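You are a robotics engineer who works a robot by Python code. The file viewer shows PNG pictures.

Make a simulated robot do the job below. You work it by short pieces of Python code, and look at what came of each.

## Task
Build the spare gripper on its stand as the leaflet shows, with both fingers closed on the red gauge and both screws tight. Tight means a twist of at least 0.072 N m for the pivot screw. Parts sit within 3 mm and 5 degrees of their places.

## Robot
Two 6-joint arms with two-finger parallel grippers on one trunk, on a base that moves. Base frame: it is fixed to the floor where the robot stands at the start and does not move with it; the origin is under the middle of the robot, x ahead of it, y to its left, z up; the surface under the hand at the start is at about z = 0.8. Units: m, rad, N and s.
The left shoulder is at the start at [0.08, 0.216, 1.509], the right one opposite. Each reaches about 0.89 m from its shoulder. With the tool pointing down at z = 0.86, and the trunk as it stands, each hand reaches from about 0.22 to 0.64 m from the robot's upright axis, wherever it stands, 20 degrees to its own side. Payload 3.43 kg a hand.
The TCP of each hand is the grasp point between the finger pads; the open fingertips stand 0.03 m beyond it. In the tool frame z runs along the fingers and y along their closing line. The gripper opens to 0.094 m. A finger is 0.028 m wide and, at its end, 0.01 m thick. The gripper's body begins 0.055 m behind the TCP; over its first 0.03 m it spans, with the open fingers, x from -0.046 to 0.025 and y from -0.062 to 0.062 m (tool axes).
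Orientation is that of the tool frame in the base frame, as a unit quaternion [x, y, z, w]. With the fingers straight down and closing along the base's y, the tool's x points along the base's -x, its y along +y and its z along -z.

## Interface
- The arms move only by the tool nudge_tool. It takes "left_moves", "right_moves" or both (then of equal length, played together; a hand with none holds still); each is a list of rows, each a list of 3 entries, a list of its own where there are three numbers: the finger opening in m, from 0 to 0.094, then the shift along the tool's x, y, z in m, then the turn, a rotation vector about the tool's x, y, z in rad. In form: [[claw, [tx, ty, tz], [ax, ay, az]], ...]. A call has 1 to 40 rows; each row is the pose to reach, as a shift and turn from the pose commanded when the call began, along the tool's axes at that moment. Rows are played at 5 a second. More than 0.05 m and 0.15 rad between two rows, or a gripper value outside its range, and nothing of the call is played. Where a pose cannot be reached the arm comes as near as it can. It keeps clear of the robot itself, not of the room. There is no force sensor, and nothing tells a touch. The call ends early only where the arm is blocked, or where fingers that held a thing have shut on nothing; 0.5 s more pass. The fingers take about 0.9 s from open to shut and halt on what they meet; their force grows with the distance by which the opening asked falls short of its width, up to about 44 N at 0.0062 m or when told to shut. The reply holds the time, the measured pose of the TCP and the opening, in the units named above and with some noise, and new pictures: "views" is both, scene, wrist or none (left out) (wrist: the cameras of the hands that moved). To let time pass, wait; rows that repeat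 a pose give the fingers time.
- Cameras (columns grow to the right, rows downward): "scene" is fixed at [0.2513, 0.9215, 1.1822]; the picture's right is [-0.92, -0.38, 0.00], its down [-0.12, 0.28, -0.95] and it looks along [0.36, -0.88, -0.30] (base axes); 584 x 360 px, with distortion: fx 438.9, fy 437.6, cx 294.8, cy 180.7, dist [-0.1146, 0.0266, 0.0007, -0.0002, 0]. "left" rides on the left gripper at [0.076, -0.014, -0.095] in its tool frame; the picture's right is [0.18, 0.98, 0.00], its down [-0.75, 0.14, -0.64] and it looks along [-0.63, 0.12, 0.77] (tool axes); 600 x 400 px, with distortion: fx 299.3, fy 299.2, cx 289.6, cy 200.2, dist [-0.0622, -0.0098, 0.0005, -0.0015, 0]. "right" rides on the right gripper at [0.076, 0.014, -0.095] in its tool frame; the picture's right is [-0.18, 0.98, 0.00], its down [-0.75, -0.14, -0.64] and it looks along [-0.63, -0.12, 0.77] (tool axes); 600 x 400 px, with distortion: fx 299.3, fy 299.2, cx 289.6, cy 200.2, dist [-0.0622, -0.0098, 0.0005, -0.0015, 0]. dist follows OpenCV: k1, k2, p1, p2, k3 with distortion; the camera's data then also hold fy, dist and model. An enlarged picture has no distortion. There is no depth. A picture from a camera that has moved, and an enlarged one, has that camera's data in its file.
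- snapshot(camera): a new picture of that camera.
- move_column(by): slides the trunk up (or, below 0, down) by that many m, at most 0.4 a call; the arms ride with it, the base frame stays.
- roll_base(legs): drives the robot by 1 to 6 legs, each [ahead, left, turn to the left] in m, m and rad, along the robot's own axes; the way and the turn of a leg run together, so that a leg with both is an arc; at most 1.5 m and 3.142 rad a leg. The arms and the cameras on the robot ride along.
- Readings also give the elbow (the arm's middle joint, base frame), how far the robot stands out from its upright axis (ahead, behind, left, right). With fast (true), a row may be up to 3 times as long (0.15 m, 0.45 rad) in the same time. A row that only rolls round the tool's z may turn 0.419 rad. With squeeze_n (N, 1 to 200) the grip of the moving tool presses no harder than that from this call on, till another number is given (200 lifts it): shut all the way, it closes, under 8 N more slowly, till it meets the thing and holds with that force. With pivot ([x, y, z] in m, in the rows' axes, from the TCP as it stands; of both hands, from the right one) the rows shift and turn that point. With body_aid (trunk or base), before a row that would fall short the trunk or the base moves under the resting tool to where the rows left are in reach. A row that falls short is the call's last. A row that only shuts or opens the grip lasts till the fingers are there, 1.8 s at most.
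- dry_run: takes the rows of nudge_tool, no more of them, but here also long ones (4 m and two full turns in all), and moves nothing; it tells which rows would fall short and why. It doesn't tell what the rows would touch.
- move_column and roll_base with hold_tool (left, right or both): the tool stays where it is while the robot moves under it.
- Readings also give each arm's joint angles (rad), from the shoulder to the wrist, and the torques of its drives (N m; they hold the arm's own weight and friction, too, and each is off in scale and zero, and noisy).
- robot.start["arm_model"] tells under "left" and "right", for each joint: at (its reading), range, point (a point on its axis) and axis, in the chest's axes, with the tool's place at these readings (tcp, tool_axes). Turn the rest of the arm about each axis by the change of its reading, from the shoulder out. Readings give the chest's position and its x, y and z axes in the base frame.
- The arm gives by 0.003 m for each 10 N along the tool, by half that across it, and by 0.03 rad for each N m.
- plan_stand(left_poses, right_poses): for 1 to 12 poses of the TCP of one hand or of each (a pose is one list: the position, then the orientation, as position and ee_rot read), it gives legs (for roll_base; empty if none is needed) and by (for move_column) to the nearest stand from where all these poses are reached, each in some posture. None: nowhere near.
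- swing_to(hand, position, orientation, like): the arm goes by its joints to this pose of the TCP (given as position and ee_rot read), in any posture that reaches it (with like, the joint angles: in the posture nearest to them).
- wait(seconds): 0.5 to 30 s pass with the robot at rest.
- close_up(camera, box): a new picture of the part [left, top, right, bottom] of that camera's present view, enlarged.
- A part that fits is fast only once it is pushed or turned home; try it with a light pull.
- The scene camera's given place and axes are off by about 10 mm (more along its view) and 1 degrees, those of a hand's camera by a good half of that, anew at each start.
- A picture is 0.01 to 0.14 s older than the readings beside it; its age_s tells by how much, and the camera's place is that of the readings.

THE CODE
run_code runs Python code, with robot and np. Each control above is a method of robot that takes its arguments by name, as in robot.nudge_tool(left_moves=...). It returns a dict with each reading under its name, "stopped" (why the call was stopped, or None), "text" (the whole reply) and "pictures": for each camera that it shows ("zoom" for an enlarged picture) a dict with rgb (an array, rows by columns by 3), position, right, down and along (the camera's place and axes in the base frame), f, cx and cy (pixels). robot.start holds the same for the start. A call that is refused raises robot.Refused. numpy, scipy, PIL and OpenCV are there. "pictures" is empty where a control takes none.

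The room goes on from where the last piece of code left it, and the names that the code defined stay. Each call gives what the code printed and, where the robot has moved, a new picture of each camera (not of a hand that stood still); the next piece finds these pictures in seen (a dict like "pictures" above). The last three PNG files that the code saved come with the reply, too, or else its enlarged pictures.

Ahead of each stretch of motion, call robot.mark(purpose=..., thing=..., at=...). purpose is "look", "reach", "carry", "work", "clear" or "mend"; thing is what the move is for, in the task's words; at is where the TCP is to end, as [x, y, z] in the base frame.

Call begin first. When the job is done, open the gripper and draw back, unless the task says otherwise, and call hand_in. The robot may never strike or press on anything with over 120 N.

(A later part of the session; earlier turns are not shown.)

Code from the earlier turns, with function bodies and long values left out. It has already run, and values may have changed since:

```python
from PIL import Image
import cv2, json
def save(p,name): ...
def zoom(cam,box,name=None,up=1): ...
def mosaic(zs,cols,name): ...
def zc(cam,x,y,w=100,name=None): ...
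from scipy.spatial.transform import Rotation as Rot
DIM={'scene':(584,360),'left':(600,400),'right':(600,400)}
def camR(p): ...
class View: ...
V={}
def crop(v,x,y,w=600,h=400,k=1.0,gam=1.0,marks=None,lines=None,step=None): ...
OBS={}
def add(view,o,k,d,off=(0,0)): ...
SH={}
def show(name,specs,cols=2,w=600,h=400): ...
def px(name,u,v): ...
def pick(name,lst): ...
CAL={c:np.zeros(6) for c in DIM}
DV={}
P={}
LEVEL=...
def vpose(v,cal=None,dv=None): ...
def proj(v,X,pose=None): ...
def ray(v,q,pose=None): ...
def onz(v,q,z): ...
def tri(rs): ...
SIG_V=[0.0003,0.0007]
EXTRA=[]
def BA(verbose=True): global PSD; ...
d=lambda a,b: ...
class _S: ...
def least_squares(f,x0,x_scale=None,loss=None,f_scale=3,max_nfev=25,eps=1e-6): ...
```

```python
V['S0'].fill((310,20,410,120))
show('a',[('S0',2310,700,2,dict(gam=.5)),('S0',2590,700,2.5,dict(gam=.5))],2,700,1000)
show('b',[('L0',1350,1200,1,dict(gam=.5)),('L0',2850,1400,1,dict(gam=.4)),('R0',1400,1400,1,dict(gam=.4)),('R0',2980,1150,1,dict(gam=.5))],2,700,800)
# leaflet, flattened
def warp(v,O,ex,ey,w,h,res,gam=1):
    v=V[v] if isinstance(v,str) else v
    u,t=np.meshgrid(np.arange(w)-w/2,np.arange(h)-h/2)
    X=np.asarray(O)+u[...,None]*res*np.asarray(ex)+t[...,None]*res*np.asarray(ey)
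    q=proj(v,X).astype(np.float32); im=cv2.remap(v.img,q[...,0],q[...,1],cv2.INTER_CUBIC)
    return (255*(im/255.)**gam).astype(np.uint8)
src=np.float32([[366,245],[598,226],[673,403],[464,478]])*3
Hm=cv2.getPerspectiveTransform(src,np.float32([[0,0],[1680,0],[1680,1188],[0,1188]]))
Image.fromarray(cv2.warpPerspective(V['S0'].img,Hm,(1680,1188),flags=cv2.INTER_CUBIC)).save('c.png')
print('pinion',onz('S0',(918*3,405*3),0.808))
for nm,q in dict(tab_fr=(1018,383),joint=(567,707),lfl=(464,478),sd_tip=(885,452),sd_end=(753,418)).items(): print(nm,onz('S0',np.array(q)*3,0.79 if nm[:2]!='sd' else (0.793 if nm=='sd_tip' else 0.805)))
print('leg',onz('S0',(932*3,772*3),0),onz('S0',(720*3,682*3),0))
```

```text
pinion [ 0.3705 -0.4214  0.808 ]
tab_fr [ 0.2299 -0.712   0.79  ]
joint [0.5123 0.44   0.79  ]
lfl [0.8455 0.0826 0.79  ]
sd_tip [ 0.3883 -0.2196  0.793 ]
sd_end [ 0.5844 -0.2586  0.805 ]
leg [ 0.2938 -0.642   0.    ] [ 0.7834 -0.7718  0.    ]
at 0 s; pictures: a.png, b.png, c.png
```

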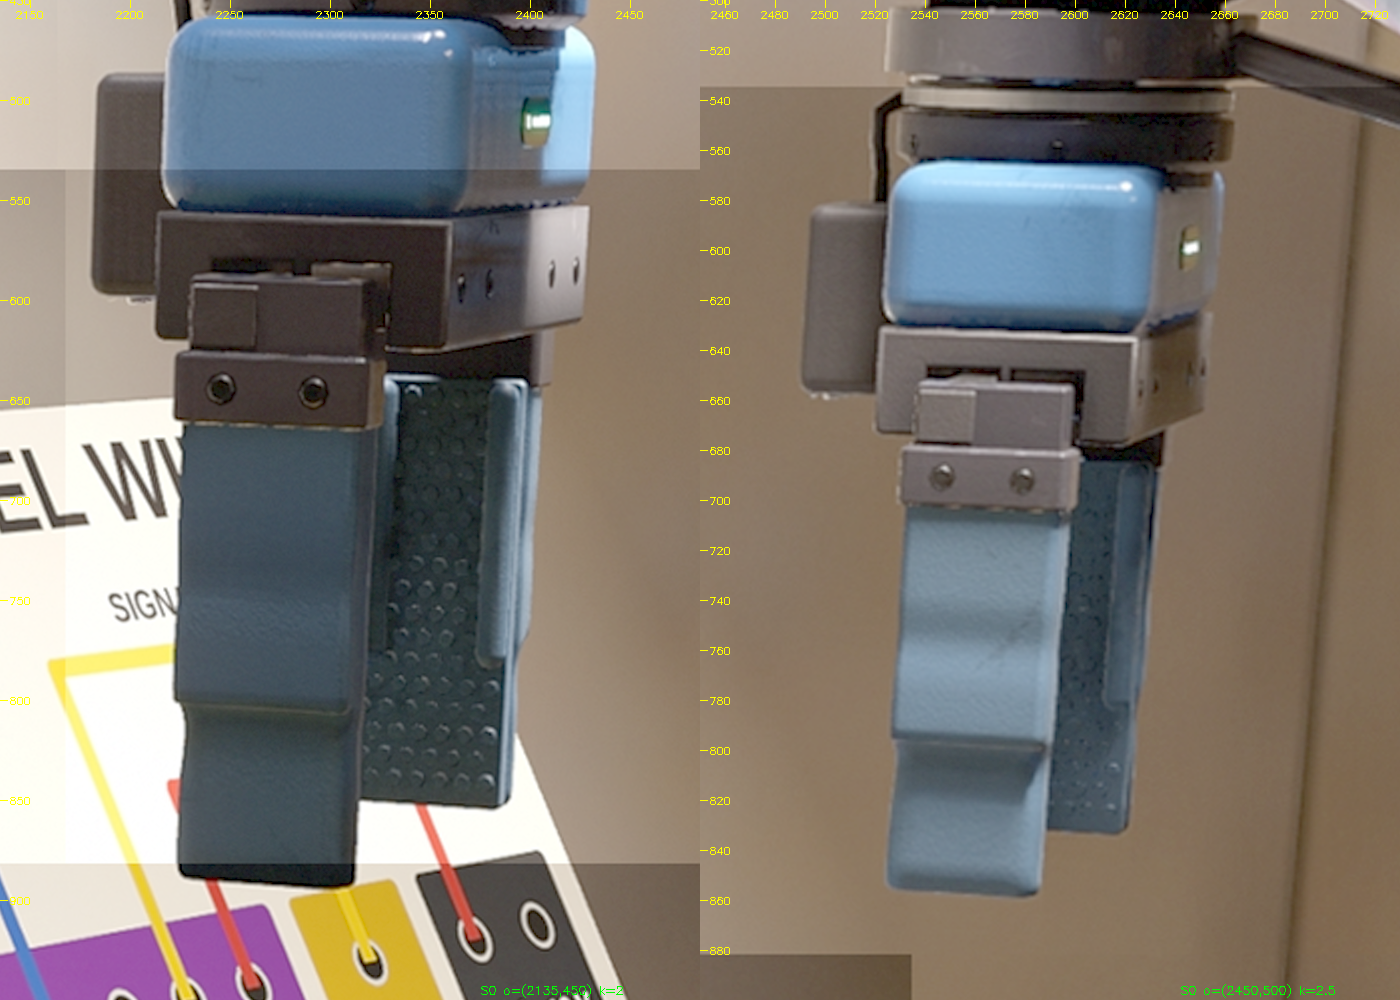

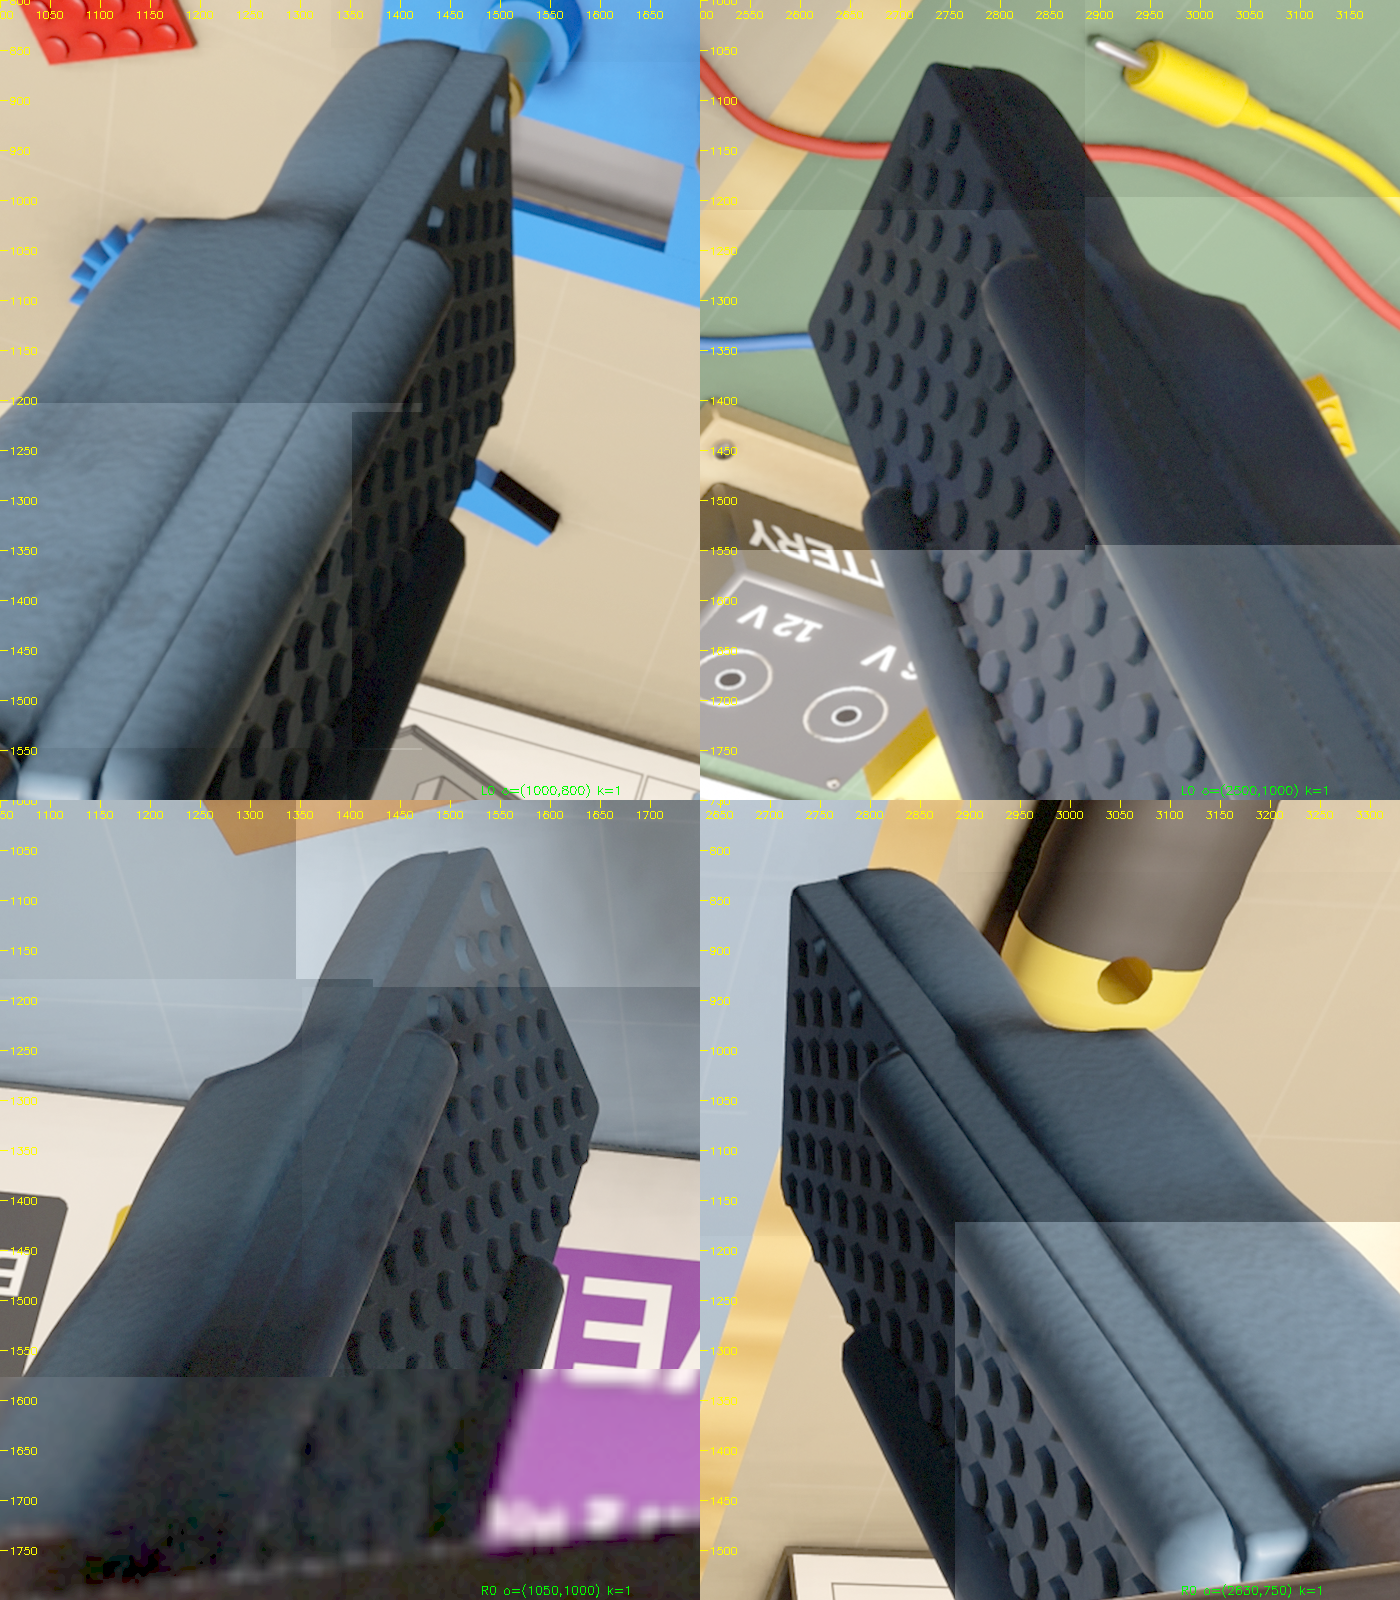

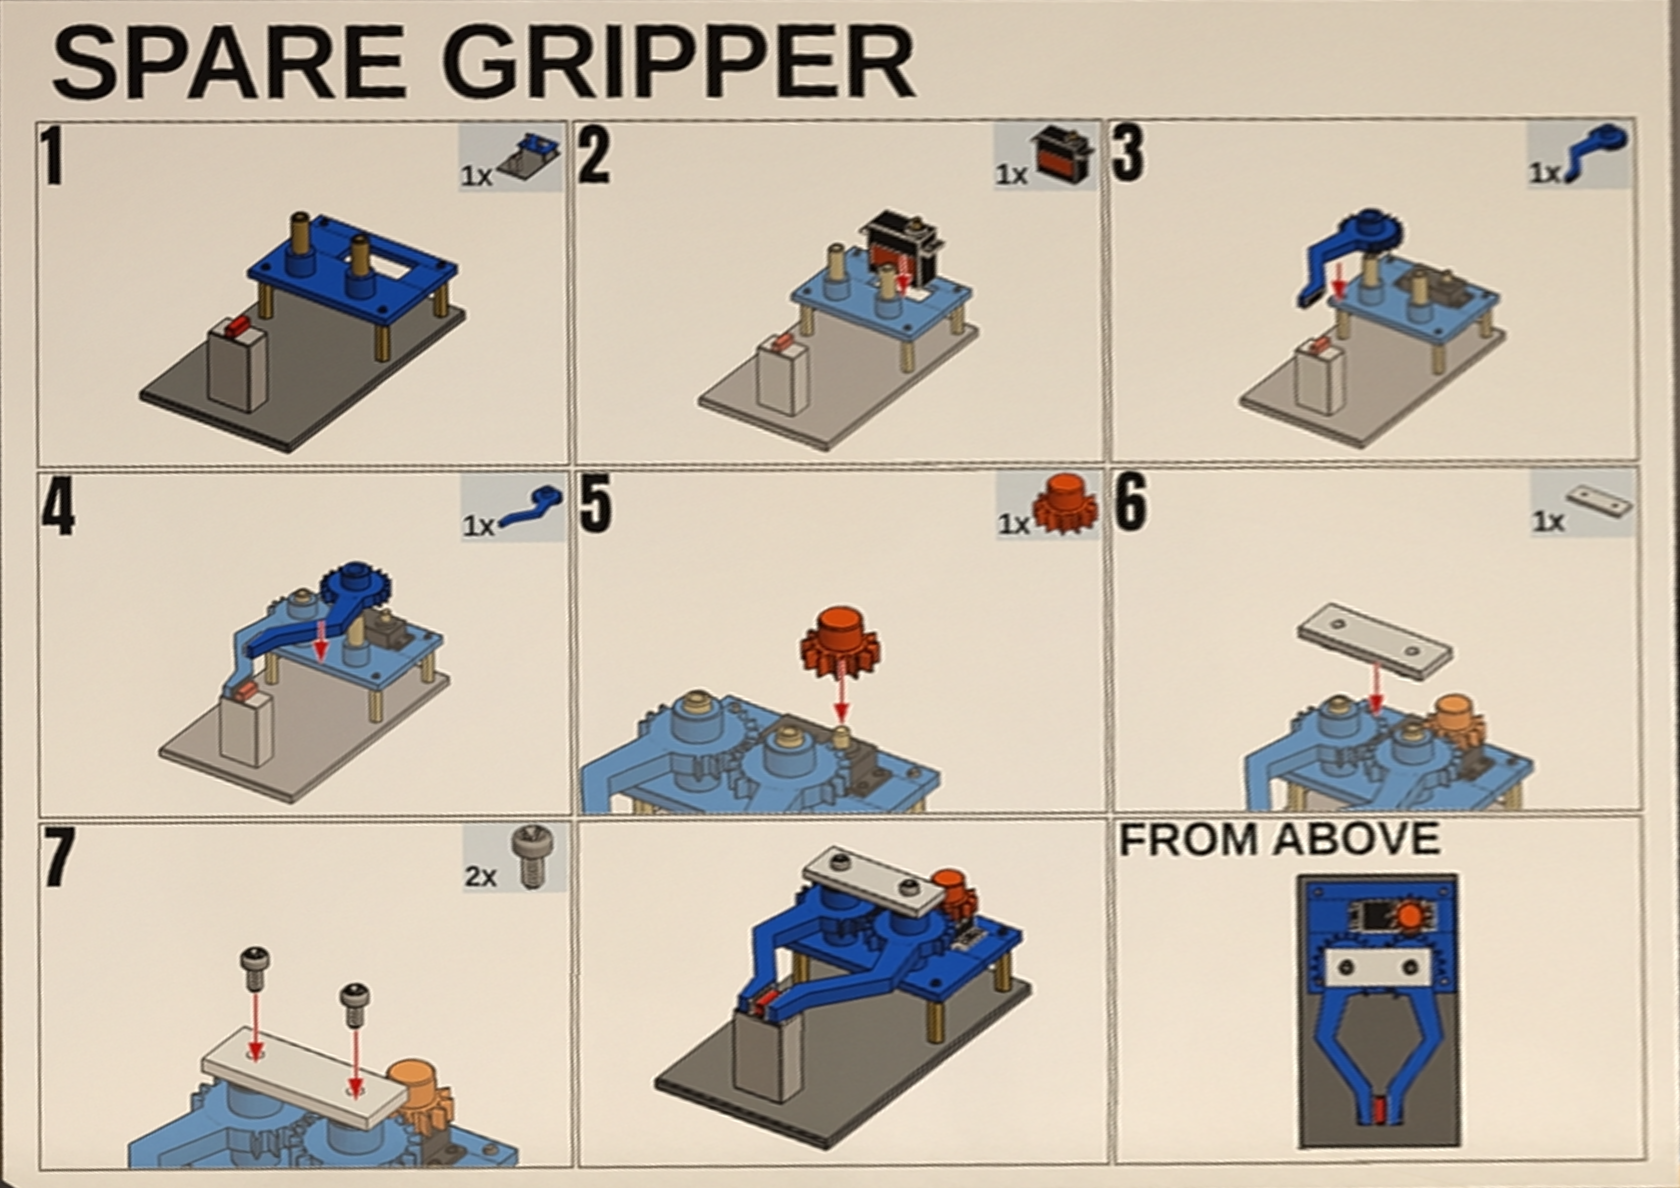

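```python
ST=dict(robot.start)
def pose(h,st=None):
    st=st or ST
    return np.array(st[h+'_position'],float),Rot.from_quat(st[h+'_ee_rot']).as_matrix()
# nominal mounts: camera looks at the TCP
MNT={}
for h,k in (('left','L0'),('right','R0')):
    p,R=pose(h); print(h,R.T@(V[k].C-p)); print((R.T@V[k].R).T)
for h,s in (('left',-1),('right',1)):
    c=np.array([0.076,0.0142*s,-0.095]); a=np.array([-0.631,-0.1183*s,0.7667]); a/=np.linalg.norm(a)
    r=np.array([-0.1838*s,0.983,0]); r-=a*(a@r); r/=np.linalg.norm(r)
    MNT[h]=(c,np.array([r,np.cross(a,r),a]).T)
def mount(h,cal=None):
    c=CAL[h] if cal is None else cal; C,R=MNT[h]
    return C+R@c[:3],R@Rot.from_rotvec(c[3:]).as_matrix()
def onplane_t(v,q,ax,val):
    C,d=ray(v,q,mount(V[v].cam)); return C+d*(val-C[ax])/d[ax]
for v,qs in (('L0',[(1509,857),(2730,1061),(1515,1173),(2607,1328)]),('R0',[(1540,1046),(2721,837),(1650,1308),(2710,1140)])):
    print(v,[ (onplane_t(v,q,2,0.03)*1e3).round(1) for q in qs])
x=onplane_t('L0',(1509,857),2,0.03)[0]
for q in [(1459,846),(1380,843),(1330,895),(1265,1008),(1157,1020),(1025,1195),(1405,1039),(1447,1070),(1205,1590),(1100,1590),(1018,1580)]:
    print(q,(onplane_t('L0',q,0,x)*1e3).round(1))
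```

```text
left [ 0.0751 -0.0135 -0.0934]
[[ 0.1842  0.9829 -0.0003]
 [-0.7544  0.1412 -0.6411]
 [-0.6301  0.1184  0.7675]]
right [ 0.0755  0.0147 -0.0945]
[[-0.1833  0.9831  0.0006]
 [-0.753  -0.14   -0.643 ]
 [-0.632  -0.1183  0.7659]]
L0 [array([ 14.6, -41. ,  30. ]), array([14.8, 53.4, 30. ]), array([-13., -41.,  30.]), array([-12.3,  53.6,  30. ])]
R0 [array([ 15. , -42.6,  30. ]), array([15., 49., 30.]), array([-11.4, -42.8,  30. ]), array([-11.4,  49. ,  30. ])]
(1459, 846) [ 14.6 -44.7  30.4]
(1380, 843) [ 14.6 -49.7  28.8]
(1330, 895) [ 14.6 -50.5  19.8]
(1265, 1008) [ 14.6 -49.6   4.2]
(1157, 1020) [ 14.6 -54.7   1. ]
(1025, 1195) [ 14.6 -54.4 -17.4]
(1405, 1039) [ 14.6 -41.1   3.2]
(1447, 1070) [ 14.6 -37.9   0.4]
(1205, 1590) [ 14.6 -36.9 -42.4]
(1100, 1590) [ 14.6 -40.8 -43. ]
(1018, 1580) [ 14.6 -44.  -43. ]
at 0 s; pictures: none, as the robot has not moved
```

```python
SIG_V[:]=[0.0006,0.0012]
for h,s in (('left',-1),('right',1)): MNT[h]=(np.array([0.076,0.01425*s,-0.095]),MNT[h][1])
TIPS={'left':('L0',[(1509,857),(2730,1061),(1515,1173),(2607,1328)]),'right':('R0',[(1540,1046),(2721,837),(1650,1308),(2710,1140)])}
def ex_tips(cal,X):
    r=[];G=[]
    for h,(v,qs) in TIPS.items():
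        m=mount(h,cal[h]); T=[]
        for q in qs:
            C,d_=ray(v,q,m); T.append(C+d_*(0.03-C[2])/d_[2])
        T=np.array(T); g=(T[1,1]+T[3,1]-T[0,1]-T[2,1])/2; G.append(g)
        r+=[T[:,1].mean()/1e-4,T[:,0].mean()/2e-4,(g-0.0945)/7e-4,(T[0,0]+T[2,0]-T[1,0]-T[3,0])/2/2e-4]
    r.append((G[0]-G[1])/2e-4)
    for h,q in (('left',(2135+503/2,450+808/2)),('right',(2450+426/2.5,500+833/2.5))):
        p,R=pose(h,robot.start); r+=list((proj('S0',p+R@np.array([0.014,-0.047,0.03]),vpose('S0',cal['scene']))-q)/3)
    return np.array(r)
EXTRA[:]=[ex_tips]
BA(['postL','postR','mat_tan','sv_shaft','scr1','bar_hl','Lhub','Rhub'])
print(d('red_nr','red_fr'),d('red_nr','red_nl'))
AM=robot.start['arm_model']
def fk(h,q):
    m=AM[h]; R=np.eye(3); t=np.zeros(3); pts=[];axs=[]
    for i in range(7):
        a=np.array(m['axis'][i]); p=np.array(m['point'][i]); pts.append(R@p+t); axs.append(R@a)
        if np.linalg.norm(a)<.5: continue
        Ri=Rot.from_rotvec(a/np.linalg.norm(a)*(q[i]-m['at'][i])).as_matrix()
        t=R@(p-Ri@p)+t; R=R@Ri
    return R@np.array(m['tcp'])+t,R@np.array(m['tool_axes']).T,np.array(pts),np.array(axs)
def jac(h,q):
    p,R,pts,axs=fk(h,q); return np.vstack([np.cross(axs,p-pts).T,axs.T])
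def ik(h,p,R,q0):
    q=np.array(q0,float)
    for it in range(100):
        p1,R1,pts,axs=fk(h,q); e=np.r_[p-p1,Rot.from_matrix(R@R1.T).as_rotvec()]
        if np.linalg.norm(e)<1e-5: break
        J=np.vstack([np.cross(axs,p1-pts).T,axs.T]); dq=J.T@np.linalg.solve(J@J.T+1e-4*np.eye(6),e); q+=dq*min(1,0.3/np.abs(dq).max())
    rg=np.array(AM[h]['range']); mg=np.minimum(q-rg[:,0],rg[:,1]-q); mg[2]=9
    return q,np.linalg.norm(e),mg.min()
def Rz(deg): return Rot.from_euler('z',deg,degrees=True).as_matrix()
def down(yaw): return Rz(yaw)@np.diag([-1.,1,-1])
T=[('left','servo',(.722,.49,.853),-100),('left','servo up',(.722,.49,.95),-100),('left','win',(.6,-.06,.862),-9),('left','win up',(.6,-.06,.95),-9),('left','bar',(.757,.016,.822),-27),
('right','L',(.67,-.158,.83),-100),('right','R',(.575,-.387,.83),80),('right','post',(.572,-.026,.93),-9),('right','pin',(.37,-.42,.83),0),('right','pin up',(.37,-.42,.93),0),('right','scr',(.523,-.588,.84),0)]
for bx,by,th,hh in [(0.08,0,-14,0.2),(0.1,0,-14,0.2),(0.12,0.0,0,0.2),(0.1,0,-14,0.16)]:
    print(bx,by,th,hh)
    for h,n,p,yw in T:
        q,e,m=ik(h,Rz(-th)@(np.array(p)-[bx,by,1.5081-hh]),Rz(-th)@down(yw),AM[h]['at']); print('  ',n,q.round(2),round(e,3),round(m,2))
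```

```text
scene mm/mrad [  7.21   4.44  20.87  17.55  25.1  -10.05] sd [1.67 1.77 4.11 1.6  1.4  1.84]
left mm/mrad [-3.04  1.13 -0.27 -1.17  6.38  7.72] sd [0.37 0.42 0.63 2.59 2.23 1.31]
right mm/mrad [-4.17  4.8  -5.14  5.26  0.1   5.04] sd [0.36 0.51 0.66 3.07 2.11 1.3 ]
L0 31 rms 0.43 dv [-0.2  -0.07  0.94  0.09 -0.12  0.47] []
R0 22 rms 0.41 dv [ 0.01  0.03 -0.17  0.47  0.22 -0.51] []
S0 38 rms 0.50 dv [ 0.  0. -0.  0.  0.  0.] []
postL [ 0.5706 -0.0326  0.8704] [0.9 0.6 1. ]
postR [ 0.5646 -0.0731  0.8704] [1.1 1.7 1. ]
mat_tan [0.4584 0.1976 0.796 ] [0.9 1.2 1.3]
sv_shaft [0.712  0.4786 0.8412] [1.5 2.6 1.2]
scr1 [ 0.5189 -0.5541  0.8196] [0.9 1.1 1.3]
bar_hl [0.7629 0.0258 0.8038] [1.6 1.  1.2]
Lhub [ 0.6671 -0.1639  0.8146] [1.2 0.7 1.1]
Rhub [ 0.5729 -0.3904  0.8146] [0.9 0.7 1.1]
79.40270905960024 31.402694962318456
0.08 0 -14 0.2
   servo [ 0.77  0.75  0.    0.9  -0.   -1.65 -2.27] 0.0 0.35
   servo up [ 0.77  0.79  0.    1.14 -0.   -1.93 -2.27] 0.0 0.08
   win [-0.33  0.34  0.    1.62  0.   -1.96  0.41] 0.0 0.04
   win up [-0.33  0.44  0.    1.77  0.   -2.21  0.41] 0.0 -0.2
   bar [-0.06  0.68  0.    0.94 -0.   -1.62 -0.16] 0.0 0.39
   L [-0.37  0.65  0.    1.01  0.   -1.66  1.87] 0.0 0.34
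   R [ 0.08  0.41  0.    1.41  0.   -1.82 -1.72] 0.0 0.18
   post [-0.65  0.52  0.    1.55  0.   -2.08  0.57] 0.0 -0.07
   pin [ 0.38 -0.05  0.    2.02 -0.   -1.97 -0.63] 0.0 0.03
   pin up [ 0.38  0.08  0.    2.22 -0.   -2.3  -0.63] 0.0 -0.3
   scr [ 0.47  0.59  0.    1.15 -0.   -1.74 -0.71] 0.0 0.27
0.1 0 -14 0.2
   servo [ 0.79  0.68  0.    1.03 -0.   -1.71 -2.29] 0.0 0.3
   servo up [ 0.79  0.73  0.    1.24 -0.   -1.98 -2.29] 0.0 0.03
   win [-0.35  0.3   0.    1.69  0.   -1.99  0.44] 0.0 0.02
   win up [-0.35  0.4   0.    1.84  0.   -2.24  0.44] 0.0 -0.23
   bar [-0.07  0.6   0.    1.07 -0.   -1.68 -0.15] 0.0 0.33
   L [-0.37  0.58  0.    1.14  0.   -1.72  1.87] 0.0 0.29
   R [ 0.09  0.36  0.    1.5   0.   -1.85 -1.74] 0.0 0.15
   post [-0.67  0.48  0.    1.63  0.   -2.11  0.58] 0.0 -0.1
   pin [ 0.42 -0.09  0.    2.06 -0.   -1.98 -0.66] 0.0 0.03
   pin up [ 0.42  0.04  0.    2.27 -0.   -2.31 -0.66] 0.0 -0.31
   scr [ 0.49  0.54  0.    1.24 -0.   -1.78 -0.74] 0.0 0.23
0.12 0.0 0 0.2
   servo [ 0.48  0.73  0.    0.93 -0.   -1.67 -2.23] 0.0 0.34
   servo up [ 0.48  0.78  0.    1.16 -0.   -1.94 -2.23] 0.0 0.07
   win [-0.6   0.4   0.    1.53  0.   -1.93  0.45] 0.0 0.07
   win up [-0.6   0.49  0.    1.68  0.   -2.17  0.45] 0.0 -0.16
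   bar [-0.34  0.75  0.    0.8   0.   -1.55 -0.13] 0.0 0.45
   L [-0.12  0.35  0.    1.51  0.   -1.86  1.87] 0.0 0.15
   R [ 0.43  0.18  0.    1.75 -0.   -1.93 -1.82] 0.0 0.08
   post [-0.47  0.3   0.    1.92  0.   -2.22  0.63] 0.0 -0.21
   pin [ 0.88 -0.22  0.    2.18 -0.   -1.97 -0.88] 0.0 0.04
   pin up [ 0.88 -0.08  0.    2.4  -0.   -2.33 -0.88] 0.0 -0.32
   scr [ 0.86  0.41  0.    1.45 -0.   -1.86 -0.86] 0.0 0.15
0.1 0 -14 0.16
   servo [ 0.79  0.69  0.    0.89 -0.   -1.58 -2.29] 0.0 0.43
   servo up [ 0.79  0.7   0.    1.17 -0.   -1.87 -2.29] 0.0 0.13
   win [-0.35  0.27  0.    1.6   0.   -1.87  0.44] 0.0 0.14
   win up [-0.35  0.34  0.    1.78  0.   -2.12  0.44] 0.0 -0.12
   bar [-0.07  0.61  0.    0.93 -0.   -1.54 -0.15] 0.0 0.47
   L [-0.37  0.59  0.    1.    0.   -1.59  1.87] 0.0 0.42
   R [ 0.09  0.35  0.    1.39 -0.   -1.73 -1.74] 0.0 0.27
   post [-0.67  0.44  0.    1.57  0.   -2.    0.58] 0.0 0.0
   pin [ 0.42 -0.12  0.    1.96 -0.   -1.85 -0.66] 0.0 0.16
   pin up [ 0.42 -0.02  0.    2.2  -0.   -2.17 -0.66] 0.0 -0.17
   scr [ 0.49  0.54  0.    1.12 -0.   -1.65 -0.74] 0.0 0.35
at 0 s; pictures: none, as the robot has not moved
```

```python
T=[('left','servo',(.722,.48,.86),-100),('left','servo up',(.70,.45,.95),-100),('left','win',(.6,-.066,.87),-9),('left','win up',(.6,-.066,.96),-9),('left','bar',(.754,.008,.828),-27),
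('right','L',(.667,-.164,.836),-100),('right','post',(.565,-.073,.95),-9),('right','pin up',(.37,-.42,.90),0),('right','scr',(.52,-.59,.845),0)]
res=[]
for bx in (0.06,0.09,0.12,0.15):
    best=[]
    for by in (-0.03,0.02,0.07):
        for th in (-21,-14,-7,0):
            for hh in (0.06,0.1,0.14):
                ms=[]
                for h,n,p,yw in T:
                    q,e,m=ik(h,Rz(-th)@(np.array(p)-[bx,by,1.5081-hh]),Rz(-th)@down(yw),AM[h]['at'])
                    ms.append(min(m,(q[3]-0.5)*0.4) if e<1e-3 else -1)
                best.append((round(min(ms),3),bx,by,th,hh,T[int(np.argmin(ms))][1]))
    print(sorted(best)[::-1][:4])
PQ=lambda p,yw:list(map(float,p))+list(map(float,Rot.from_matrix(down(yw)).as_quat()))
print(robot.plan_stand(left_poses=[PQ(p,y) for h,n,p,y in T if h=='left'],right_poses=[PQ(p,y) for h,n,p,y in T if h=='right'])['text'])
print(robot.plan_stand(left_poses=[PQ((0.95,0,.9),0)])['text'])
print(robot.plan_stand(left_poses=[PQ((1.1,0,.9),0)])['text'])
```

```text
[(-1, 0.06, 0.07, 0, 0.14, 'bar'), (-1, 0.06, 0.07, 0, 0.1, 'servo'), (-1, 0.06, 0.07, 0, 0.06, 'servo'), (-1, 0.06, 0.07, -7, 0.14, 'bar')]
[(np.float64(-0.045), 0.09, 0.07, -14, 0.14, 'post'), (np.float64(-0.055), 0.09, -0.03, -7, 0.14, 'win up'), (np.float64(-0.056), 0.09, 0.02, -14, 0.14, 'win up'), (np.float64(-0.087), 0.09, 0.02, -14, 0.1, 'bar')]
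[(np.float64(0.025), 0.12, 0.02, -14, 0.1, 'win up'), (np.float64(0.005), 0.12, -0.03, -7, 0.1, 'servo'), (np.float64(-0.002), 0.12, 0.07, -14, 0.1, 'bar'), (np.float64(-0.005), 0.12, 0.02, -21, 0.1, 'win up')]
[(np.float64(0.09), 0.15, 0.02, -14, 0.06, 'bar'), (np.float64(0.076), 0.15, 0.02, -21, 0.06, 'scr'), (np.float64(0.066), 0.15, -0.03, -14, 0.06, 'servo'), (np.float64(0.065), 0.15, -0.03, -21, 0.06, 'L')]
legs: None
by: None
legs: [[0.225, 0.0, 0.0], [0.0, 0.0, -1.047]]
by: -0.2
legs: None
by: None
at 0 s; pictures: scene
```

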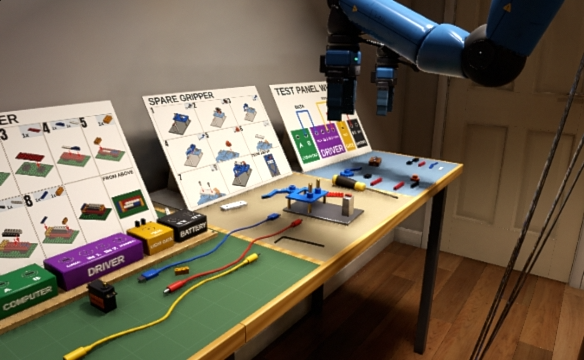

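```python
def ps(names):
    kw={}
    for hh in ('left','right'):
        l=[PQ(p,y) for h,n,p,y in T if h==hh and n in names]
        if l: kw[hh+'_poses']=l
    print(names,robot.plan_stand(**kw)['text'].replace('\n',' '))
ps(['servo']);ps(['servo','servo up','win','win up']);ps(['servo','win','bar']);ps(['bar','win','L','post','scr','pin up']);ps(['servo','scr']);ps(['servo','scr','L','bar']);ps(['servo','scr','L','bar','post','win up'])
for x in (0.75,0.8,0.85,0.9):
    print(x,robot.plan_stand(left_poses=[PQ(Rz(-14)@[x,.2,.95],-14)],right_poses=[PQ(Rz(-14)@[x,-.2,.95],-14)])['text'].replace('\n',' '))
```

```text
['servo'] legs: [[0.225, 0.075, 0.0]] by: -0.2
['servo', 'servo up', 'win', 'win up'] legs: [[0.225, 0.075, 0.0]] by: -0.1
['servo', 'win', 'bar'] legs: [[0.3, 0.075, 0.0], [0.0, 0.0, -0.262]] by: -0.1
['bar', 'win', 'L', 'post', 'scr', 'pin up'] legs: None by: None
['servo', 'scr'] legs: [[0.225, 0.0, 0.0]] by: -0.2
['servo', 'scr', 'L', 'bar'] legs: [[0.225, 0.0, 0.0]] by: -0.2
['servo', 'scr', 'L', 'bar', 'post', 'win up'] legs: None by: None
0.75 legs: [[0.225, -0.075, 0.0]] by: -0.1
0.8 legs: [[0.225, -0.075, 0.0], [0.0, 0.0, -0.262]] by: -0.1
0.85 legs: [[0.3, 0.075, 0.0], [0.0, 0.0, -0.262]] by: -0.1
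0.9 legs: [[0.3, 0.075, 0.0], [0.0, 0.0, -0.262]] by: -0.2
at 0 s; pictures: scene
```

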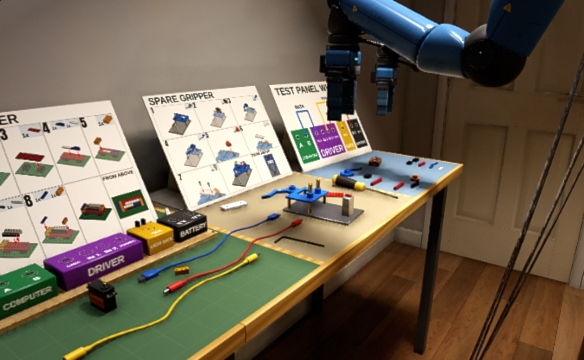

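```python
def margins(bx,by,th,hh,pr=False):
    ms=[]
    for h,n,p,yw in T:
        q,e,m=ik(h,Rz(-th)@(np.array(p)-[bx,by,1.5081-hh]),Rz(-th)@down(yw),AM[h]['at'])
        ms.append(min(m,(q[3]-0.5)*0.4) if e<1e-3 else -1)
        if pr: print('  ',n,q.round(2),round(e,3))
    return round(float(min(ms)),3),T[int(np.argmin(ms))][1]
for bx in (0.17,0.2,0.23):
    for hh in (0,0.04,0.08): print(bx,hh,margins(bx,0.02,-14,hh))
margins(0.2,0.02,-14,0.0,True)
CMD={'left':(np.array([0.4882,0.0182,1.0711]),down(0)),'right':(np.array([0.4742,-0.4292,1.0258]),down(0))}
def row(h,p,R,g):
    p0,R0=CMD[h]; return [float(g),[float(a) for a in R0.T@(np.asarray(p)-p0)],[float(a) for a in Rot.from_matrix(R0.T@R).as_rotvec()]]
for h,n,p,yw in T:
    pp=Rz(14)@(np.array(p)-[0.2,0.02,0]); r=robot.dry_run(**{h+'_moves':[row(h,pp,down(yw+14),0.09)]}); print(n,r['text'])
```

```text
0.17 0 (-1.0, 'bar')
0.17 0.04 (0.096, 'bar')
0.17 0.08 (0.045, 'win up')
0.2 0 (0.058, 'bar')
0.2 0.04 (0.151, 'win up')
0.2 0.08 (0.028, 'win up')
0.23 0 (0.131, 'scr')
0.23 0.04 (0.14, 'win up')
0.23 0.08 (0.016, 'win up')
   servo [ 0.85  0.43  0.    0.85 -0.   -1.27 -2.35] 0.0
   servo up [ 0.82  0.24  0.    1.42 -0.   -1.66 -2.32] 0.0
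   win [-0.55  0.11  0.    1.33  0.   -1.44  0.64] 0.0
   win up [-0.55  0.08  0.    1.65  0.   -1.73  0.64] 0.0
   bar [-0.2   0.48  0.    0.64 -0.   -1.12 -0.03] 0.0
   L [-0.34  0.34  0.    0.9   0.   -1.24  1.85] 0.0
   post [-0.62  0.03  0.    1.69  0.   -1.71  0.54] 0.0
   pin up [ 0.73 -0.27  0.    1.82 -0.   -1.55 -0.97] 0.0
   scr [ 0.67  0.49  0.    0.69 -0.   -1.18 -0.91] 0.0
servo every row is in reach
servo up every row is in reach
win every row is in reach
win up every row is in reach
bar every row is in reach
L right hand would fall short: row 1 (row 1: the arm would meet the other arm; short by 0.018 m and 0.07 rad; no clear posture reaches the last pose from here; it does with the base 0.1 m ahead and 0.0 to the left; it does with the tool turned by [0.192, -0.175, 0.0] rad about the base axes; with body_aid the robot looks for a place from which the rows are in reach)
post right hand would fall short: row 1 (row 1: the arm would meet the other arm; short by 0.053 m and 0.017 rad; no clear posture reaches the last pose from here; it does with the base 0.1 m ahead and 0.0 to the left; it does with the tool turned by [0.262, 0.017, 0.0] rad about the base axes; with body_aid the robot looks for a place from which the rows are in reach)
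pin up right hand would fall short: row 1 (row 1: the arm would meet the robot's body; short by 0.006 m and 0.0 rad; no clear posture reaches the last pose from here; it does with the base 0.0 m ahead and 0.1 to the left; it does with the tool turned by [-0.227, 0.14, 0.0] rad about the base axes; with body_aid the robot looks for a place from which the rows are in reach)
scr every row is in reach
at 0 s; pictures: scene
```

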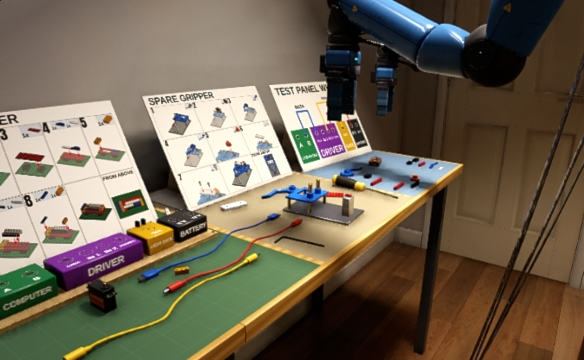

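```python
B=(0.17,0.02,-14,0.055)
ok=True
for h,n,p,yw in T+[('right','pin',(.37,-.425,.836),0)]:
    if n in('L','post'): continue
    pp=Rz(14)@(np.array(p)-[B[0],B[1],-B[3]]); r=robot.dry_run(**{h+'_moves':[row(h,pp,down(yw+14),0.09)]}); print(n,r['text'][:150]); ok&=r['text'].startswith('every')
print(margins(*B))
LOG=[]
def upd(r,pr=True):
    ST.update({k:v for k,v in r.items() if k!='pictures'}); LOG.append({k:v for k,v in r.items() if k!='pictures'})
    if pr: print(r['text'])
if ok:
    robot.mark(purpose='reach',thing='servo',at=[0.72,0.476,0.86])
    upd(robot.roll_base(legs=[[0.1667,0.0407,-0.244]]))
    upd(robot.move_column(by=-B[3]))
```

```text
servo every row is in reach
servo up every row is in reach
win every row is in reach
win up every row is in reach
bar every row is in reach
pin up every row is in reach
scr every row is in reach
pin every row is in reach
(0.12, 'win up')
time: 2.4
left_position: [0.6472, -0.0787, 1.0718]
left_ee_rot: [0.121, 0.993, 0.0, 0.0]
left_opening: 0.0939
left_joint angles: [-0.45, 0.321, 0.0, 1.682, 0.0, -2.004, 0.45]
left_joint torques: [0.66, 14.6, 0.89, 6.83, -0.08, 0.09, -0.18]
left_elbow: [0.4166, 0.1148, 1.1758]
right_position: [0.5257, -0.5102, 1.0269]
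right_ee_rot: [0.122, 0.993, 0.0, 0.0]
right_opening: 0.0943
right_joint angles: [0.496, 0.276, 0.0, 1.602, 0.0, -1.88, -0.496]
right_joint torques: [0.02, 13.4, -0.22, 5.89, -0.08, 0.03, -0.07]
right_elbow: [0.2951, -0.2994, 1.1675]
trunk travel left (down, up): [-0.84, 0.0]
robot x, y, heading: [0.1658, 0.0197, -0.247]
stands out: [0.539, 0.387, 0.33, 0.491]
chest position: [0.1687, 0.02, 1.508]
chest axes: [[0.9707, -0.2402, 0.0008], [0.2402, 0.9707, 0.0001], [-0.0008, 0.0001, 1.0]]
time: 3.6
left_position: [0.6483, -0.0791, 1.0163]
left_ee_rot: [0.121, 0.993, 0.0, 0.0]
left_opening: 0.0939
left_joint angles: [-0.45, 0.323, 0.0, 1.682, 0.0, -2.005, 0.45]
left_joint torques: [1.29, 14.81, 0.93, 6.37, -0.08, 0.09, -0.14]
left_elbow: [0.4156, 0.1143, 1.1223]
right_position: [0.5274, -0.5105, 0.9705]
right_ee_rot: [0.122, 0.993, 0.0, 0.0]
right_opening: 0.0943
right_joint angles: [0.497, 0.278, 0.0, 1.604, 0.0, -1.88, -0.496]
right_joint torques: [0.3, 13.51, -0.25, 5.29, -0.09, 0.07, -0.11]
right_elbow: [0.2972, -0.2992, 1.1151]
trunk travel left (down, up): [-0.785, 0.055]
robot x, y, heading: [0.166, 0.0198, -0.247]
stands out: [0.541, 0.387, 0.33, 0.492]
chest position: [0.1691, 0.0197, 1.452]
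chest axes: [[0.9708, -0.2399, 0.0001], [0.2399, 0.9708, 0.0001], [-0.0001, -0.0001, 1.0]]
at 4 s; pictures: scene, right, left
```

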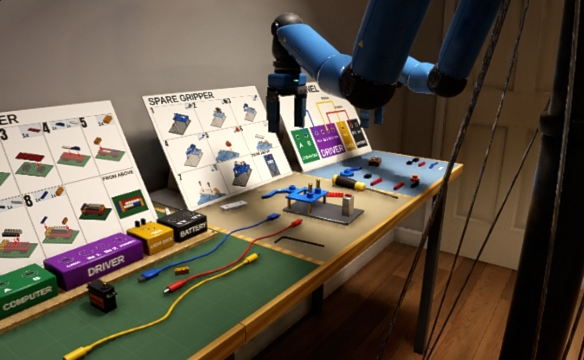

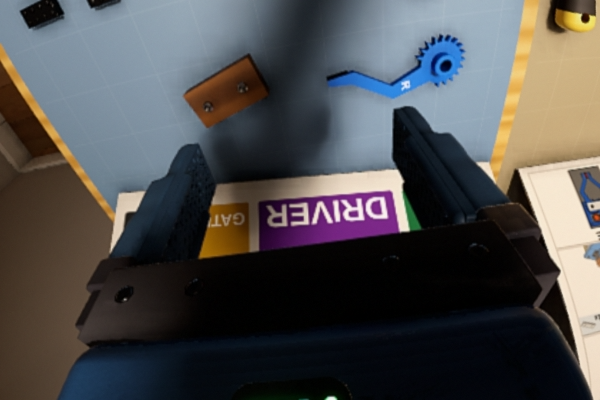

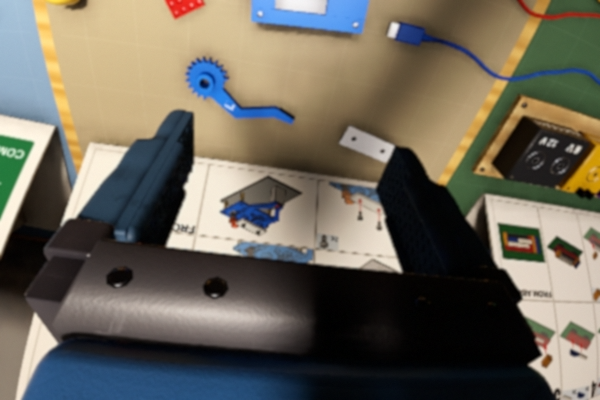

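```python
def rawpx(v,X):
    q=proj(v,X); n=np.array([[(q[0]-v.cx)/v.f,(q[1]-v.cy)/v.f,1.]])
    return cv2.projectPoints(n,np.zeros(3),np.zeros(3),v.K,v.dist)[0].ravel()
def newview(cam,name,box=None):
    v=View(cam,name); V[name]=v; v.st=dict(ST); v.cmd=CMD.get(cam)
    if box is not None: v.fill(box)
    return v
def check(name,vn,ids,k=2,cols=6,gam=.7,w=200):
    sp=[]
    for p in ids:
        q=proj(vn,P[p]); sp.append((vn,q[0],q[1],k,dict(gam=gam,step=10000)))
    ims=[];T=[]
    for p,s in zip(ids,sp):
        im=crop(s[0],s[1],s[2],w,w,k,**s[4]); im[-16:]=0; cv2.putText(im,p,(4,w-4),0,0.45,(255,255,255),1); im[:,0]=0
        ims.append(im); T.append((vn,s[1]-w/2/k,s[2]-w/2/k,k))
    SH[name]=(T,cols,w,w); mosaic(ims,cols,name+'.png')
newview('left','L1',(0,0,600,200)); newview('right','R1',(150,0,600,200))
check('a','L1',['pl_fl','pl_fr','win_fl','win_fr','Lhub','Lelb_o','Lelb_i','Ltip_o','bar_nr','bar_fr','bar_hr','bar_hl','red_fr','red_fl','lf_c','lf_i','tp_c','b12','b6'])
check('b','R1',['wd_nr','wd_fr','wd_nl','wd_fl','scr1','scr2','Rhub','lf_c','lf_i','tp_c'])
```

```text
Traceback (most recent call last):
  File "code18", line 19, in <module>
    check('a','L1',['pl_fl','pl_fr','win_fl','win_fr','Lhub','Lelb_o','Lelb_i','Ltip_o','bar_nr','bar_fr','bar_hr','bar_hl','red_fr','red_fl','lf_c','lf_i','tp_c','b12','b6'])
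    ~~~~~^^^^^^^^^^^^^^^^^^^^^^^^^^^^^^^^^^^^^^^^^^^^^^^^^^^^^^^^^^^^^^^^^^^^^^^^^^^^^^^^^^^^^^^^^^^^^^^^^^^^^^^^^^^^^^^^^^^^^^^^^^^^^^^^^^^^^^^^^^^^^^^^^^^^^^^^^^^^^^^^^^^^^^
  File "code18", line 12, in check
    q=proj(vn,P[p]); sp.append((vn,q[0],q[1],k,dict(gam=gam,step=10000)))
              ~^^^
KeyError: 'b6'
at 4 s; pictures: 218_zoom.png, 219_zoom.png, 220_zoom.png
```

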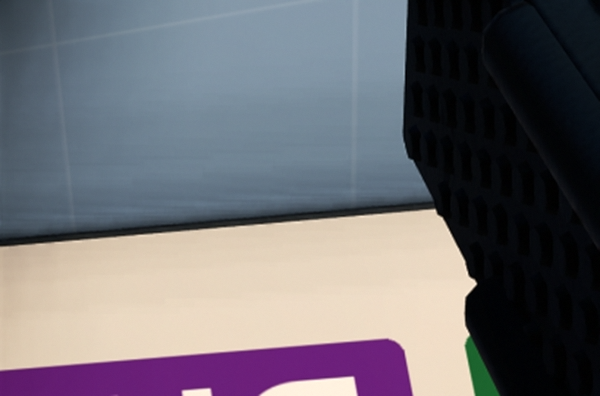

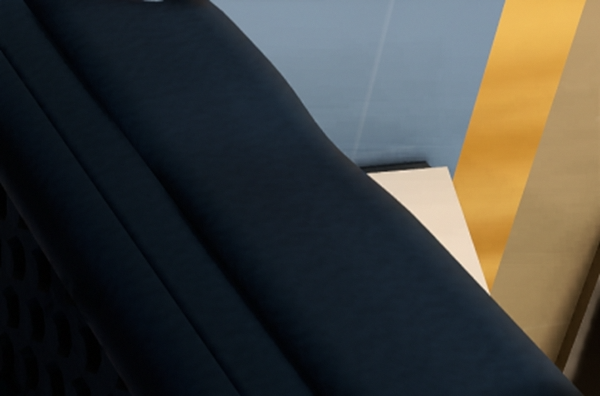

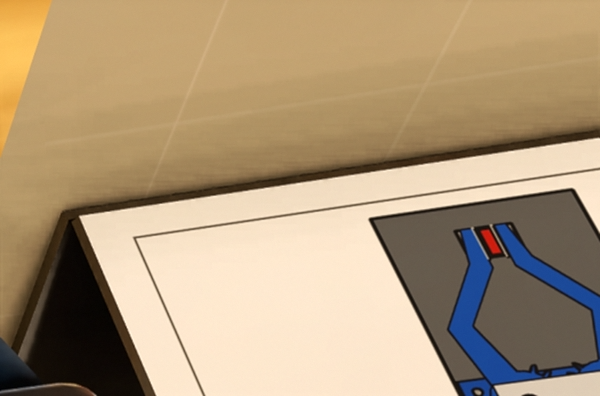

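```python
OBS.pop(('L0','b6'),None)
check('a','L1',['pl_fl','pl_fr','win_fl','win_fr','Lhub','Lelb_o','Lelb_i','Ltip_o','bar_nr','bar_fr','bar_hr','bar_hl','red_fr','red_fl','lf_c','lf_i','tp_c','b12'])
check('b','R1',['wd_nr','wd_fr','wd_nl','wd_fl','scr1','scr2','Rhub','lf_c','lf_i','tp_c'])
```

```text
at 4 s; pictures: a.png, b.png
```

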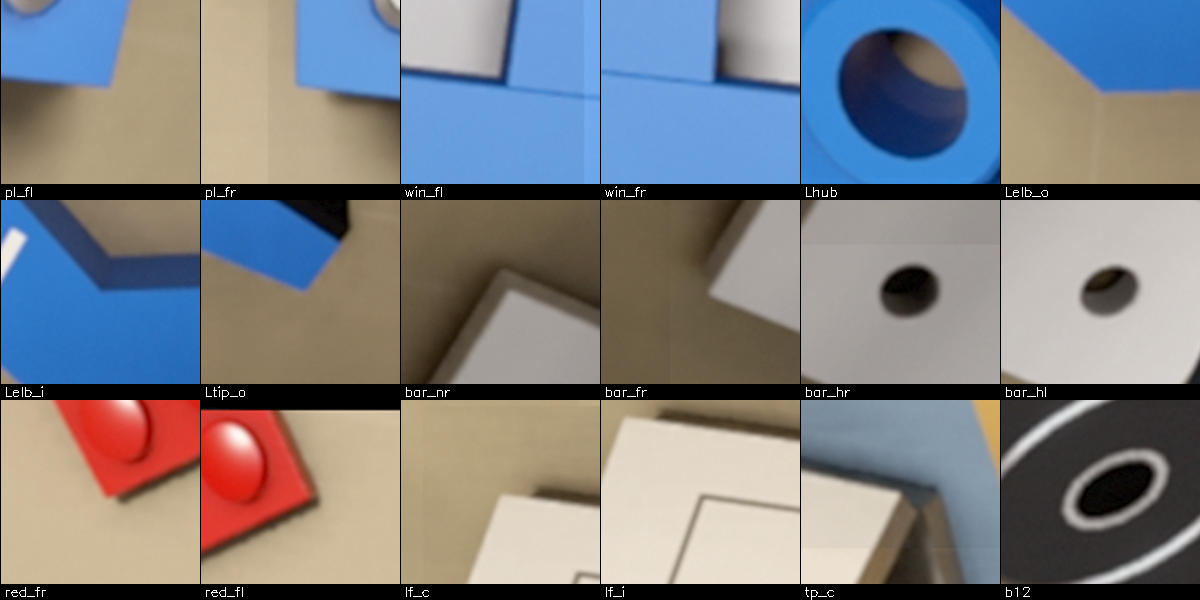

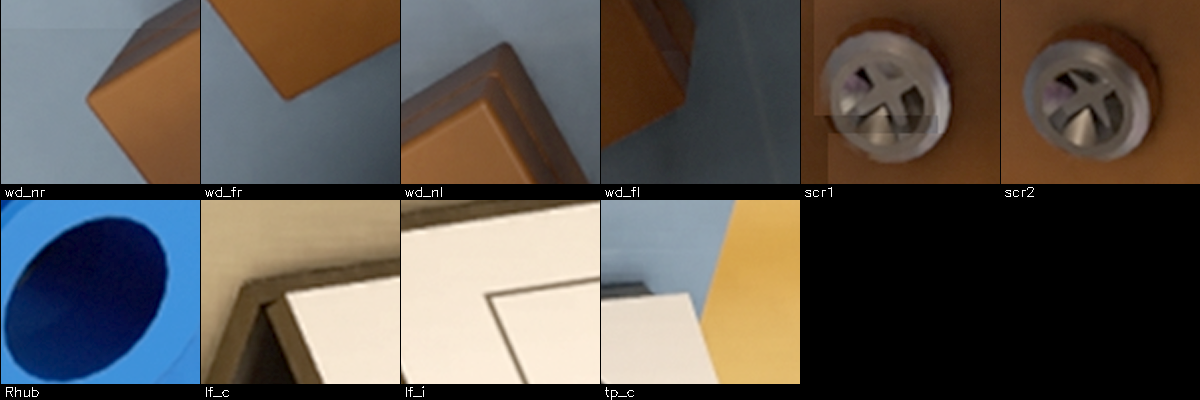

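```python
pick('a',[('pl_fl',110,87),('pl_fr',297,85),('win_fl',507,86),('win_fr',714,82),('Lhub',903.5,94),('Lelb_o',1101,92),('Lelb_i',102,290),('Ltip_o',304,290),('bar_nr',509,289),('bar_fr',709,292),('bar_hr',909.5,291),('bar_hl',1109.5,291),('red_fr',107,497),('red_fl',309,494),('lf_c',501,495),('lf_i',702,496),('tp_c',903,493),('b12',1115.5,490)])
pick('b',[('wd_nr',88,100),('wd_fr',288,100),('wd_nl',486,101),('wd_fl',686,101),('scr1',882,101),('scr2',1083,101),('Rhub',86,299),('lf_c',287,295),('lf_i',487,296),('tp_c',690,294)])
BA(['postL','postR','mat_tan','sv_shaft','scr1','scr2','bar_hl','bar_hr','Lhub','Rhub','Lelb_o','pl_fl','blk_nl','wd_nr'])
print(d('red_nr','red_fr'),d('red_nr','red_nl'),d('postL','postR'),d('bar_hl','bar_hr'),d('win_fl','win_fr'),d('win_fl','win_nl'),d('pl_nl','pl_nr'),d('pl_nl','pl_fl'))
def ortho(v,O,yaw,w=600,h=600,res=1e-4,gam=.7,grid=10,lines=None):
    """from above: picture up = local +x, left = local +y"""
    R=Rz(yaw); im=np.ascontiguousarray(warp(v,O,-R[:,1],-R[:,0],w,h,res,gam))
    g=grid*1e-3/res
    for i in range(-30,31):
        u=int(round(w/2-i*g)); cv2.line(im,(u,0),(u,8),(255,255,0)); cv2.putText(im,str(i*grid),(u-8,20),0,.35,(255,255,0))
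        u=int(round(h/2-i*g)); cv2.line(im,(0,u),(8,u),(255,255,0)); cv2.putText(im,str(i*grid),(10,u+4),0,.35,(255,255,0))
    for L in lines or []:
        q=np.array([[w/2-p[1]/res,h/2-p[0]/res] for p in (np.asarray(L)-O)@R]); cv2.polylines(im,[(q*16).round().astype(np.int32)],False,(0,255,0),1,cv2.LINE_AA,4)
    return im
zt=P['Lelb_o'][2]
hl=np.r_[P['Lhub'][:2],zt]; hr=np.r_[P['Rhub'][:2],zt]
mosaic([ortho('L1',hl+Rz(-126)@[-.04,0,0],-126,650,1300),ortho('R1',hr+Rz(88)@[-.04,0,0],88,650,1300,gam=.5)],2,'a.png')
```

```text
scene mm/mrad [  7.86   3.73  26.81  17.65  25.84 -10.26] sd [1.39 1.54 2.64 1.35 1.16 1.57]
left mm/mrad [-2.6   1.49 -0.21  1.15  3.62  7.93] sd [0.28 0.38 0.61 2.26 1.62 1.12]
right mm/mrad [-4.69  5.16 -5.06  7.58  3.23  5.17] sd [0.27 0.44 0.64 2.61 1.51 1.14]
L0 31 rms 0.58 dv [-0.15  0.32  0.8   0.36 -0.16  0.33] []
L1 18 rms 0.39 dv [-0.02 -0.31  0.09 -0.19  0.11 -0.06] []
R0 22 rms 0.61 dv [ 0.01 -0.53 -0.01 -0.01  0.51 -0.19] []
R1 10 rms 0.39 dv [ 0.12  0.51 -0.11  0.43 -0.37 -0.2 ] []
S0 38 rms 0.49 dv [ 0.  0. -0.  0.  0.  0.] []
postL [ 0.5696 -0.0325  0.8714] [0.6 0.5 0.8]
postR [ 0.5635 -0.0727  0.8714] [0.8 1.7 0.8]
mat_tan [0.4581 0.1965 0.7976] [0.7 0.8 1. ]
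sv_shaft [0.7106 0.475  0.8419] [1.1 1.7 1. ]
scr1 [ 0.5184 -0.554   0.8201] [0.6 0.7 0.9]
scr2 [ 0.5201 -0.5898  0.8201] [0.7 0.7 0.9]
bar_hl [0.7607 0.0251 0.805 ] [1.  0.7 0.9]
bar_hr [ 0.7425 -0.0105  0.805 ] [0.9 0.6 0.9]
Lhub [ 0.6658 -0.164   0.8154] [0.7 0.5 0.8]
Rhub [ 0.572  -0.3904  0.8154] [0.6 0.4 0.8]
Lelb_o [ 0.7087 -0.1421  0.8053] [0.8 0.5 0.9]
pl_fl [ 0.6256 -0.0171  0.8362] [0.7 0.5 0.8]
blk_nl [ 0.4724 -0.0238  0.8491] [0.6 0.5 0.8]
wd_nr [ 0.5035 -0.6064  0.8136] [0.7 0.8 0.9]
79.3884143773726 31.45407510649994 40.627822972889206 39.962819154634694 41.08257873181271 20.70217779726244 92.23554213568138 68.80541505327295
at 4 s; pictures: a.png
```

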